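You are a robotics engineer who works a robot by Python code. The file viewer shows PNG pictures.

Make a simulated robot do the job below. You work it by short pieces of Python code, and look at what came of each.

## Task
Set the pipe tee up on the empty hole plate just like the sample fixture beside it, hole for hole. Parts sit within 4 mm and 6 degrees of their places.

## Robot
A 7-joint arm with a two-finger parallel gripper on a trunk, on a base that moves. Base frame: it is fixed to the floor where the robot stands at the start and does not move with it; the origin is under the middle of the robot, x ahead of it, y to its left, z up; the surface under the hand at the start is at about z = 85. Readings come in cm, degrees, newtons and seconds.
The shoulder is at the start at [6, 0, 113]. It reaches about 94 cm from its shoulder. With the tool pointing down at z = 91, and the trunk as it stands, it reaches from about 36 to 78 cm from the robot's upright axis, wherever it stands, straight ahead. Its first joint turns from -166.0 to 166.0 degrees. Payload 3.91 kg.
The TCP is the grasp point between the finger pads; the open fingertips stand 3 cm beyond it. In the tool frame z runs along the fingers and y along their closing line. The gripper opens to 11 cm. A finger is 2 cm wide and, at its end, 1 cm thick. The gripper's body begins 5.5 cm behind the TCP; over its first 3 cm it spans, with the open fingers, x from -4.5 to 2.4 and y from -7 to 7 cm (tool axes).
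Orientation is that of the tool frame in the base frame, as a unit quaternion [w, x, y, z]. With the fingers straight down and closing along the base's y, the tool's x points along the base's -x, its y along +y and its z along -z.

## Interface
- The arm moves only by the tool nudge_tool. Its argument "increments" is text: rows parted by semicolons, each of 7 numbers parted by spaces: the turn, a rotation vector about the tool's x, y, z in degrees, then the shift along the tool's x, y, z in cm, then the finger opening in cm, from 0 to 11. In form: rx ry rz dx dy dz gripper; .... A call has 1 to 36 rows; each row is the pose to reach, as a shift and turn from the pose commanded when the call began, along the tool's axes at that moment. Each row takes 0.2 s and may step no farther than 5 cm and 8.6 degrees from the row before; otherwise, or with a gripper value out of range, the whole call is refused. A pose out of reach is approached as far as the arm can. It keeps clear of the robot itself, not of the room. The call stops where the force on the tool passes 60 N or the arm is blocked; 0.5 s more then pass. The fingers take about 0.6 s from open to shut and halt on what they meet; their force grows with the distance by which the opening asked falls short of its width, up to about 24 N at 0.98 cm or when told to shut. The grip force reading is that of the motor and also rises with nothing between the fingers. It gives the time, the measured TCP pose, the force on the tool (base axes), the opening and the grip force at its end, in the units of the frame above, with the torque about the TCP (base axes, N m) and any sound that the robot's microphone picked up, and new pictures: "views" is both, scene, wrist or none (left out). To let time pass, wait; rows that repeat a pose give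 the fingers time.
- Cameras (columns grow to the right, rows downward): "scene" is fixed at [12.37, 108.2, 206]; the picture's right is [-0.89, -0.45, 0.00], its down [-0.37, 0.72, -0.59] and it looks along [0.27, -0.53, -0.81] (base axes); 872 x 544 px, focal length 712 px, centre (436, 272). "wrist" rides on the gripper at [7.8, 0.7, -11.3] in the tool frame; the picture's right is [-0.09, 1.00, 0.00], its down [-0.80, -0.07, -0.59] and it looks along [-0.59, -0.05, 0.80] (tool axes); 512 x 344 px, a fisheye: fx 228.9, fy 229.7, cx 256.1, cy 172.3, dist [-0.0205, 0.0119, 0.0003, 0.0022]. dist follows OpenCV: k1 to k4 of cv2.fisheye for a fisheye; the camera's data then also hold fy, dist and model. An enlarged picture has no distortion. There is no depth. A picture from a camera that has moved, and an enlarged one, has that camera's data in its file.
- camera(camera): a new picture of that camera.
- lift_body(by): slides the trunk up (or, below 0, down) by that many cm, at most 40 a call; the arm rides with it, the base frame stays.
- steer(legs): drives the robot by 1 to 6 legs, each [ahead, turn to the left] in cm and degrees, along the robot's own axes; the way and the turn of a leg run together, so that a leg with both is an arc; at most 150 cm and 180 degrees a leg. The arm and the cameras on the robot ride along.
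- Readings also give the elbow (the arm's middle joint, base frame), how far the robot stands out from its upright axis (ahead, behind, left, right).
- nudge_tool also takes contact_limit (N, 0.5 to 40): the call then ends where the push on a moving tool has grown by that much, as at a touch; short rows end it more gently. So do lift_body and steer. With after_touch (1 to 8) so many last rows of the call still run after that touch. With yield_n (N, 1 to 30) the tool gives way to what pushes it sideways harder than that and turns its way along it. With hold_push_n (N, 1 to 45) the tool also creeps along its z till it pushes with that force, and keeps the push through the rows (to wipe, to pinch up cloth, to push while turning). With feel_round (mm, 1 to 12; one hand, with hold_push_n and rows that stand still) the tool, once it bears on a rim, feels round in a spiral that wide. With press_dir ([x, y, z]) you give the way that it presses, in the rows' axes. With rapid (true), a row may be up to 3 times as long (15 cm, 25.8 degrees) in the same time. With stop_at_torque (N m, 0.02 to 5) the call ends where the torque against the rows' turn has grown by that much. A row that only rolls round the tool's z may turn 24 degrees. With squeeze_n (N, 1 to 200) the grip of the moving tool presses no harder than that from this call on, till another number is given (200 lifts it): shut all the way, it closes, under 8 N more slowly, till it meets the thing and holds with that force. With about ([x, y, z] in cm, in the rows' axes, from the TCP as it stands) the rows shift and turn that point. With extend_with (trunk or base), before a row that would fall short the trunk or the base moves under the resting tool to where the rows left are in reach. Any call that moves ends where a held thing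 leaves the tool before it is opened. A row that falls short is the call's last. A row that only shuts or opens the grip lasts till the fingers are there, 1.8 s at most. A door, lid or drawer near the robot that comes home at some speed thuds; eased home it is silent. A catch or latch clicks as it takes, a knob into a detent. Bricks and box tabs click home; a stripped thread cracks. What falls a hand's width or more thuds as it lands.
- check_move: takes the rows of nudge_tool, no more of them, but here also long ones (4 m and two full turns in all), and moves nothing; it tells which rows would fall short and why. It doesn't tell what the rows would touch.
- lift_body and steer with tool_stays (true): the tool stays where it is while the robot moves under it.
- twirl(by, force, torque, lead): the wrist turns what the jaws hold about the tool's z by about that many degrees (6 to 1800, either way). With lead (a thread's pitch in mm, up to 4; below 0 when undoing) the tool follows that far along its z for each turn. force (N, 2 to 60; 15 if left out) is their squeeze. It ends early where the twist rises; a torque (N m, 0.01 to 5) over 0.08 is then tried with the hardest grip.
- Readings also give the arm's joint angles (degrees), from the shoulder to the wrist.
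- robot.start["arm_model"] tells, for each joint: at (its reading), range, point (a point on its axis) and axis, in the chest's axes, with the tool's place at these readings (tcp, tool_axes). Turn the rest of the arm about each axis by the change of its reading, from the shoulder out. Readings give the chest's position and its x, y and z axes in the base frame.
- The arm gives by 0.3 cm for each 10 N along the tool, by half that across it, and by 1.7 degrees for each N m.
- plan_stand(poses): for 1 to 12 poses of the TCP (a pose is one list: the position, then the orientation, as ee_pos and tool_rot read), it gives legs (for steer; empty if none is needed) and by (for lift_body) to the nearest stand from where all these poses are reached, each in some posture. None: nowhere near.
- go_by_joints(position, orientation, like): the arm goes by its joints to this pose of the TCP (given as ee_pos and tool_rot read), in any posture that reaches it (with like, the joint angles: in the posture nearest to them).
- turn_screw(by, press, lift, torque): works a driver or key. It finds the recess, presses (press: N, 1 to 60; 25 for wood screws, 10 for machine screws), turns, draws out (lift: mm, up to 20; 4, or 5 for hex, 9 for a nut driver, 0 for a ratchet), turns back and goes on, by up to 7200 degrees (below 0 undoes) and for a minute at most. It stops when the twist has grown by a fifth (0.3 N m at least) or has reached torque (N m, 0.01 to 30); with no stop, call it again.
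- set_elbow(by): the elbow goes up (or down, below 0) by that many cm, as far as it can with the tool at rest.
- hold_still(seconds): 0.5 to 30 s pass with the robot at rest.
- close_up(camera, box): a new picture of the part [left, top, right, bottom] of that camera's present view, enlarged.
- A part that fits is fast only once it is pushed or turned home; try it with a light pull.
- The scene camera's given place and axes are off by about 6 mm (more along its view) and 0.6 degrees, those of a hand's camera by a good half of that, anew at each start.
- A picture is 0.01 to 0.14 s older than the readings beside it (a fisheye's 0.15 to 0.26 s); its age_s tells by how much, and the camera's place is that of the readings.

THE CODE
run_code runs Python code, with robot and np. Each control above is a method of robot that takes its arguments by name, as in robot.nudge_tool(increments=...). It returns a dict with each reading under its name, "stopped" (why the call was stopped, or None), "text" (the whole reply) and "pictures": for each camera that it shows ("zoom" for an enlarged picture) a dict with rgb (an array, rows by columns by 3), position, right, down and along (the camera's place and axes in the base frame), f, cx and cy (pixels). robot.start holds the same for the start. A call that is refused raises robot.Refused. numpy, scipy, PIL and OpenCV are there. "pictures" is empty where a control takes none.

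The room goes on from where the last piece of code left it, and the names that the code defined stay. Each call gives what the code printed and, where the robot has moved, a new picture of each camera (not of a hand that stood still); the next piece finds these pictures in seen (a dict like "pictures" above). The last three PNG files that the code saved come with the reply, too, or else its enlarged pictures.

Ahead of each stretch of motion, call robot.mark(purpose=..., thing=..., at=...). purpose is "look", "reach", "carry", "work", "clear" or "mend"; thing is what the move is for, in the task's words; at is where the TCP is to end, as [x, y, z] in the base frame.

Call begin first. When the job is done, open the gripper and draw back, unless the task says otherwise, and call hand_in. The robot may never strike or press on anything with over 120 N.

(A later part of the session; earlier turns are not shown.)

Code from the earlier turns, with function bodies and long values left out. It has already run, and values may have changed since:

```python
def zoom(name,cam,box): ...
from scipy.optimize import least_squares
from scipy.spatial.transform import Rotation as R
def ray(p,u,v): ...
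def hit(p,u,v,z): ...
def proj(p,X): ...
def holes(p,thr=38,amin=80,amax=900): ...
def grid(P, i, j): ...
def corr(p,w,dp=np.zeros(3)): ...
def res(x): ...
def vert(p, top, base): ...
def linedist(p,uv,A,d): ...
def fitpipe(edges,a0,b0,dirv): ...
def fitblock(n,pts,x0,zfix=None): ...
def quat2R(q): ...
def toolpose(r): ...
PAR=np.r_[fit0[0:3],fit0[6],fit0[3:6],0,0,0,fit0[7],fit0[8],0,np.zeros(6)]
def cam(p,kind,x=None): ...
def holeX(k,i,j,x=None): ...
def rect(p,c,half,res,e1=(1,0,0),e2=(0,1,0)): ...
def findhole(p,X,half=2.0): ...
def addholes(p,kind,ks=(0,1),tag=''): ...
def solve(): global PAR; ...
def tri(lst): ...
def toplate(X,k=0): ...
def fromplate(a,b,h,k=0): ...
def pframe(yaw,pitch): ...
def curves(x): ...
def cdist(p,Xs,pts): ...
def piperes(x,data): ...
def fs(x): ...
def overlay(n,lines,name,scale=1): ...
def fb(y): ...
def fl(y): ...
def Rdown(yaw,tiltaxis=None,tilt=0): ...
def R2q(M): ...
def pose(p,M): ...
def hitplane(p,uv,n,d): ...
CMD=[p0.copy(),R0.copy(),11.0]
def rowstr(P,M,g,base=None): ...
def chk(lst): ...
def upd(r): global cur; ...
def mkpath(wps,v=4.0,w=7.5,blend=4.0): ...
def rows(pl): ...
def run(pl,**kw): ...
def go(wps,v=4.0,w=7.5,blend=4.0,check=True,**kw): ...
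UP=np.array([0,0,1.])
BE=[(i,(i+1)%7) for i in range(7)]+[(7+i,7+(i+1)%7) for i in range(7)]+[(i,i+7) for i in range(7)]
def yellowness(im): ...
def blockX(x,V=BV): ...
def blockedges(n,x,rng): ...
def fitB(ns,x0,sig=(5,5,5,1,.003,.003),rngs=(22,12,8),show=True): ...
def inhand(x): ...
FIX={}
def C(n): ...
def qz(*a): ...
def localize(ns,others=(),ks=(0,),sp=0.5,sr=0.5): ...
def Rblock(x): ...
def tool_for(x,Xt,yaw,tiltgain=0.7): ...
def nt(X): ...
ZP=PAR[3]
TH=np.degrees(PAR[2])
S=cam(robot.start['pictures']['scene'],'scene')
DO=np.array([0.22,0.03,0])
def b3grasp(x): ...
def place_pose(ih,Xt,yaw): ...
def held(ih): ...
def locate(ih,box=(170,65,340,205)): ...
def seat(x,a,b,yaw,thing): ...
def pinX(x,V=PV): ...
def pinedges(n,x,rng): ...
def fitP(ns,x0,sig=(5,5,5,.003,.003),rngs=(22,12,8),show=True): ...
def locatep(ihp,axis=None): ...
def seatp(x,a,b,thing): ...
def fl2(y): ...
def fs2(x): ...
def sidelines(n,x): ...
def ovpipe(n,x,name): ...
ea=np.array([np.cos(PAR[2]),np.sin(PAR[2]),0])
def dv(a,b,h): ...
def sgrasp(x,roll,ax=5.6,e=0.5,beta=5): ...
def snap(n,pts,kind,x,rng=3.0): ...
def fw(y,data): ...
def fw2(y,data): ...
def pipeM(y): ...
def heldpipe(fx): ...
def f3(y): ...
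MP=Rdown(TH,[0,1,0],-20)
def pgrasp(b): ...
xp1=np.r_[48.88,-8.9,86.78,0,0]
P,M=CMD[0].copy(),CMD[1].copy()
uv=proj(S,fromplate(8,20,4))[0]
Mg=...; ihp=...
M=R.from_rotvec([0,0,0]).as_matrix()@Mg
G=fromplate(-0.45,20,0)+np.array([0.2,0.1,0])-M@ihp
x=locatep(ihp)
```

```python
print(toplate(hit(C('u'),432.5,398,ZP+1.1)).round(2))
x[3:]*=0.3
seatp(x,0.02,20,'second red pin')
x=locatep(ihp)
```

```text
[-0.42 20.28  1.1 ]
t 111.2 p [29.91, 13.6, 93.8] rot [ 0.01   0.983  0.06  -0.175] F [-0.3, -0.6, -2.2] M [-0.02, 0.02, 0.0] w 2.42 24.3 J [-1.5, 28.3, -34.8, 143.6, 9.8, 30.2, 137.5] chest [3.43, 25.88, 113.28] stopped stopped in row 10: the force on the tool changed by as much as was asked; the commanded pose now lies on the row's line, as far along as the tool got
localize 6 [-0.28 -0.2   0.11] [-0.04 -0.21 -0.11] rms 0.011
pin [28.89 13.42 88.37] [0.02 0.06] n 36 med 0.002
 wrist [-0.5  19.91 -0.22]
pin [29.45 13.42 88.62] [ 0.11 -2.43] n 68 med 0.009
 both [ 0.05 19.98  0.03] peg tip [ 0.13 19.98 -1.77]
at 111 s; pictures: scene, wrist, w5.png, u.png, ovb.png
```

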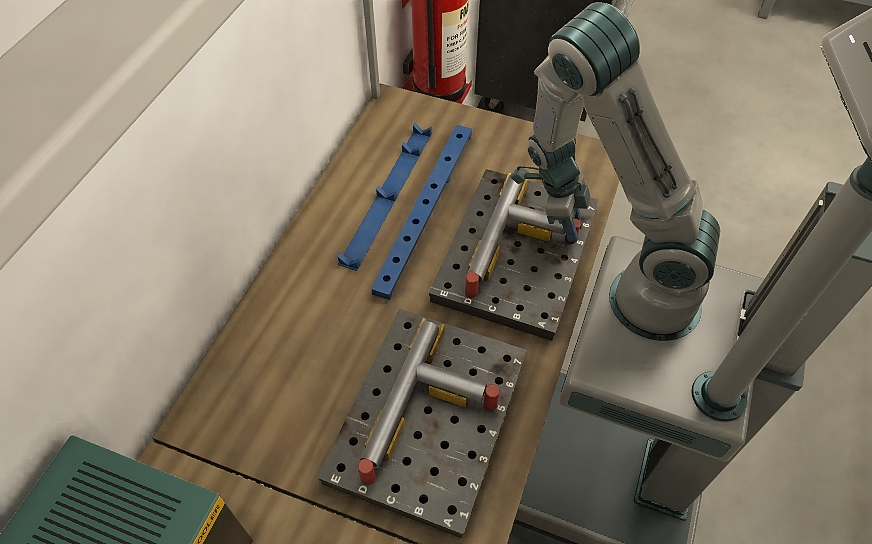

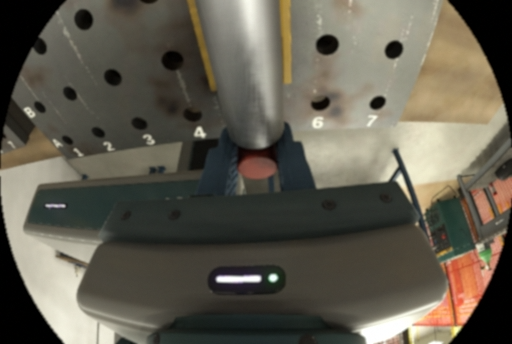

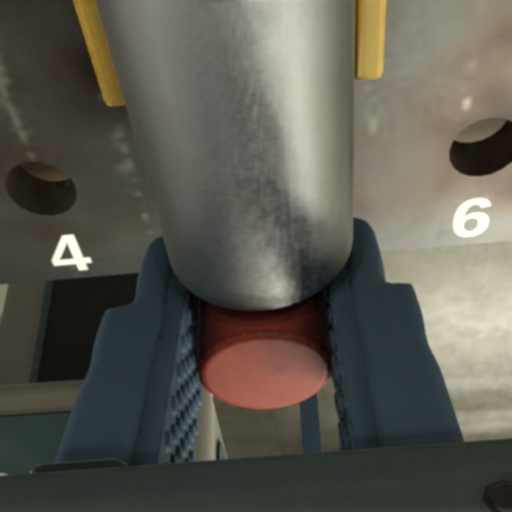

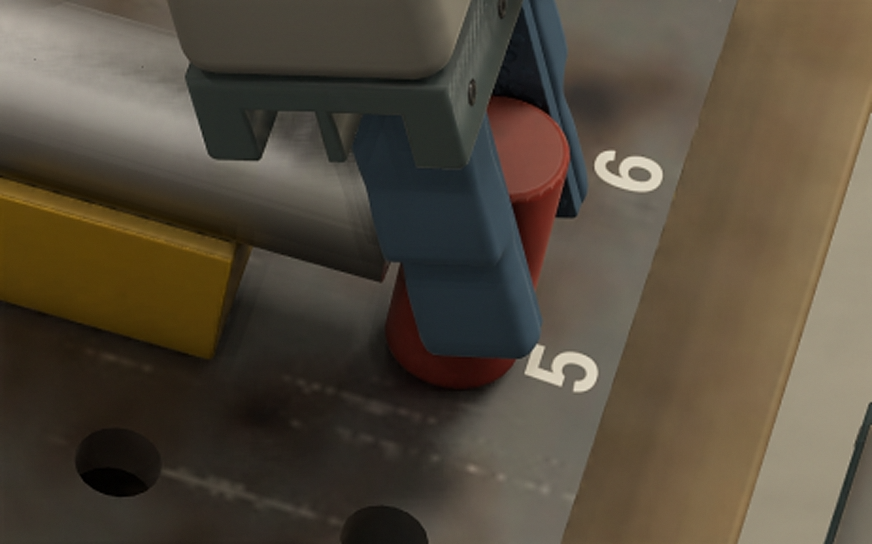

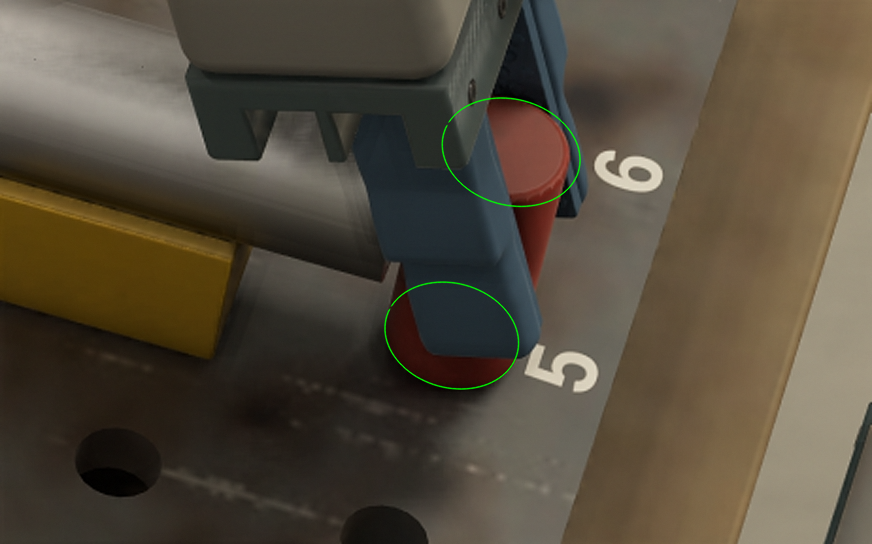

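```python
P,M=CMD[0].copy(),CMD[1].copy()
T=np.array([39,0,110.])
robot.mark(purpose='clear',thing='second red pin',at=T.tolist())
pl=[(P,M,4.6)];CMD[2]=4.6
pl+=mkpath([(P+UP*7+ea*0.6,M,4.6),(T,Rdown(TH+10),8)],v=3.6,blend=2.5)
t=robot.check_move(increments=rows(pl))['text'];print(t)
if 'every row' in t: run(pl)
def zs(n,X,w=35,h=24):
    uv=proj(S,X)[0];qz(n,'scene',[int(uv[0]-w),int(uv[1]-h),int(uv[0]+w),int(uv[1]+h)])
zs('f1',fromplate(15,4,3),45,30);zs('f2',fromplate(14,24,3),45,32);zs('f3',fromplate(4,20,3),40,28)
```

```text
every row is in reach
t 114.4 p [38.75, -0.17, 110.01] rot [0.    0.989 0.148 0.003] F [1.1, -0.6, 0.3] M [-0.02, -0.03, 0.01] w 7.97 0.1 J [9.4, 13.2, -43.9, 119.7, 12.1, 51.2, 109.1] chest [3.41, 25.88, 113.29] stopped None
at 114 s; pictures: scene, wrist, f1.png, f2.png, f3.png
```

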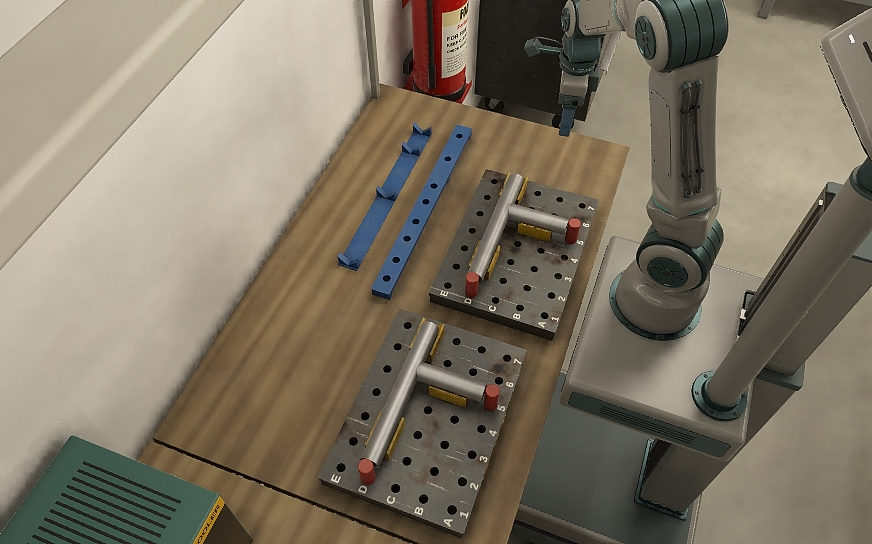

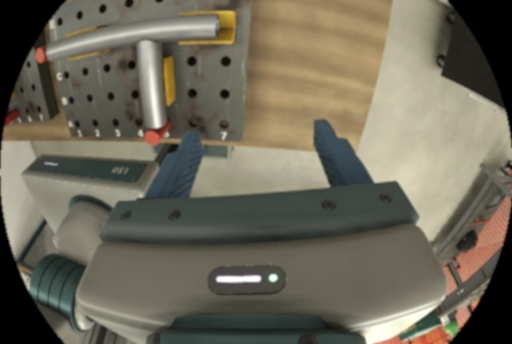

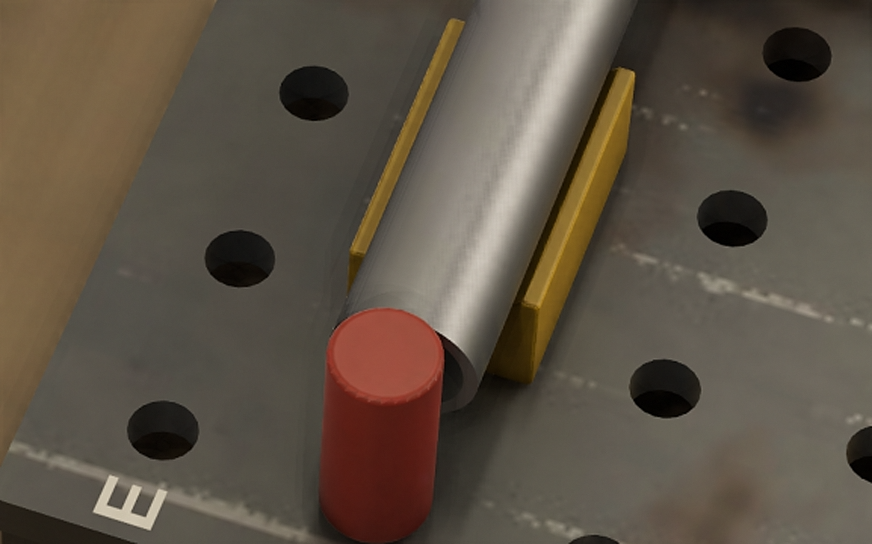

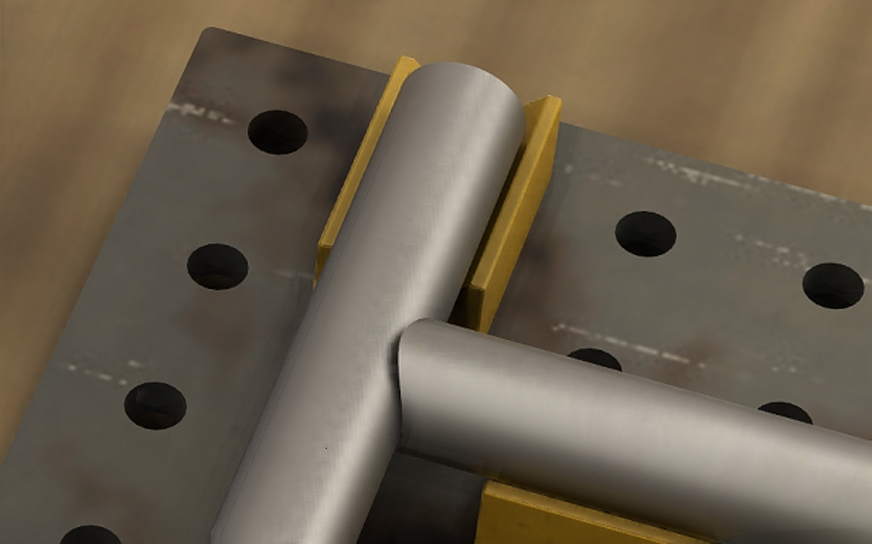

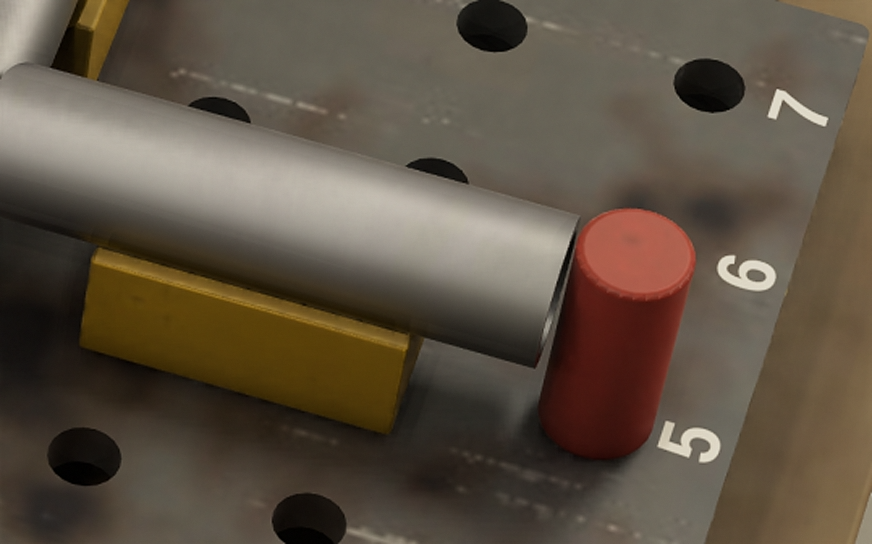

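```python
def model(k):
    th=PAR[2] if k==0 else PAR[6];L=[]
    for a,b,yw in[(15,7.5,90),(15,27.5,90),(7.5,20,0)]:
        V=blockX(np.r_[fromplate(a,b,0,k),th+np.radians(yw),0,0]);L+=[V[[i,j]] for i,j in BE]
    for a,b in[(15,0),(0,20)]:
        V=pinX(np.r_[fromplate(a,b,0,k),0,0]);L+=[V[:90],V[90:]]
    for x in(np.r_[fromplate(15,1.27,3.57,k),th-np.pi/2,0,0,28.02,0,0,1.38],np.r_[fromplate(1.42,20,3.57,k),th,0,0,11.9,.63,.35,1.38]):
        c=curves(x);L+=[c['flat'],c['out']]+sidelines('f1',x)
    return L
for n,o in[('f1','ov1'),('f2','ov2'),('f3','ov3')]: overlay(n,model(0),o)
dF=[('f2','out',[(425,318),(408,326),(399,345),(399,375),(402,415)]),('f2','side',[(450,323),(700,391),(865,438),(410,454),(480,476)]),('f3','flat',[(578,218),(566,250),(552,295),(540,345)]),('f3','side',[(300,139),(560,209),(440,340),(525,364)])]
s=least_squares(lambda y:np.r_[piperes(np.r_[fromplate(y[0],y[1],3.57),y[2],0,y[3],y[4],.63,.35,1.38],dF)/.02,(y[4]-11.9)/.05],[1.42,20,PAR[2],0,11.9],loss='soft_l1')
print('branch end a,b',s.x[:2].round(2),'yaw',(np.degrees(s.x[2])-TH).round(1),'roll',np.degrees(s.x[3]).round(1))
for n,uv in[('f1',(386,352)),('f3',(636,251))]: print('pin top',toplate(hit(C(n),*uv,ZP+5.52)).round(2))
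```

```text
branch end a,b [ 1.44 20.05] yaw 0.3 roll -0.9
pin top [15.06 -0.02  5.52]
pin top [ 0.05 20.02  5.52]
at 114 s; pictures: ov1.png, ov2.png, ov3.png
```

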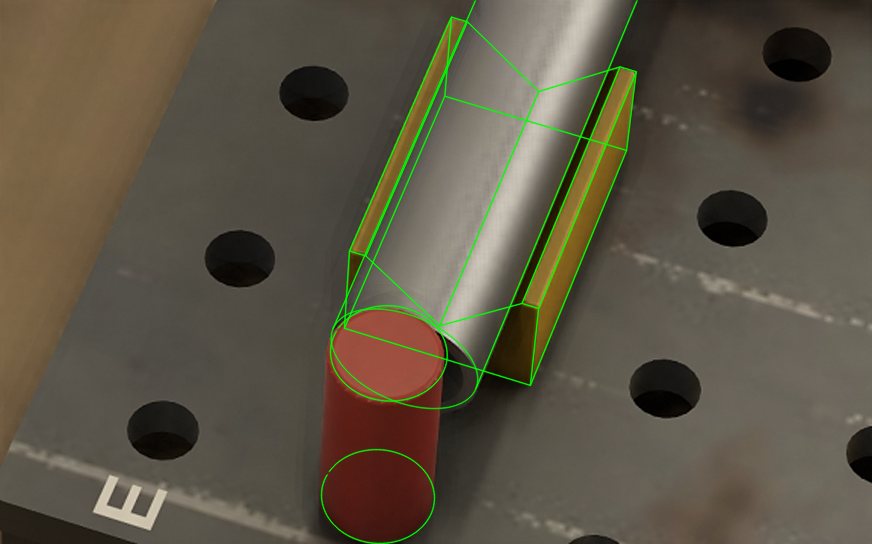

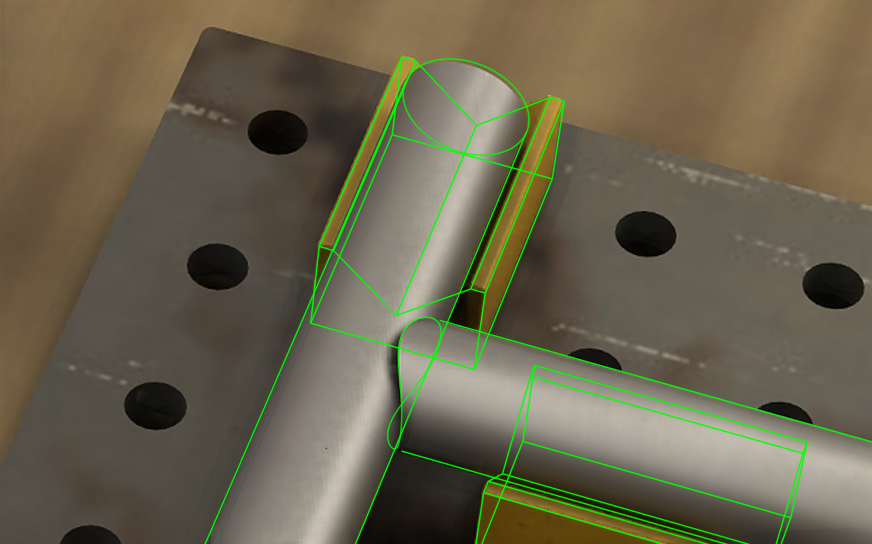

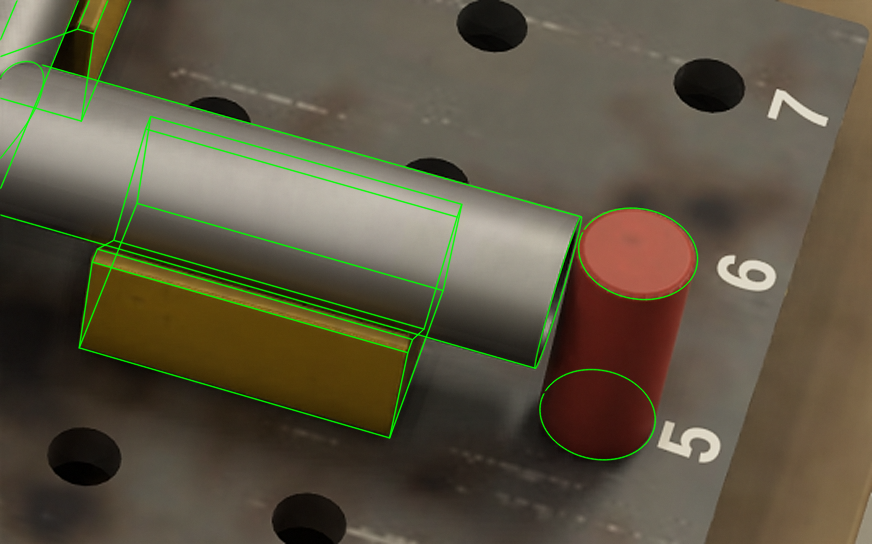

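Request:
hand_in()

```text
Handed in.
```

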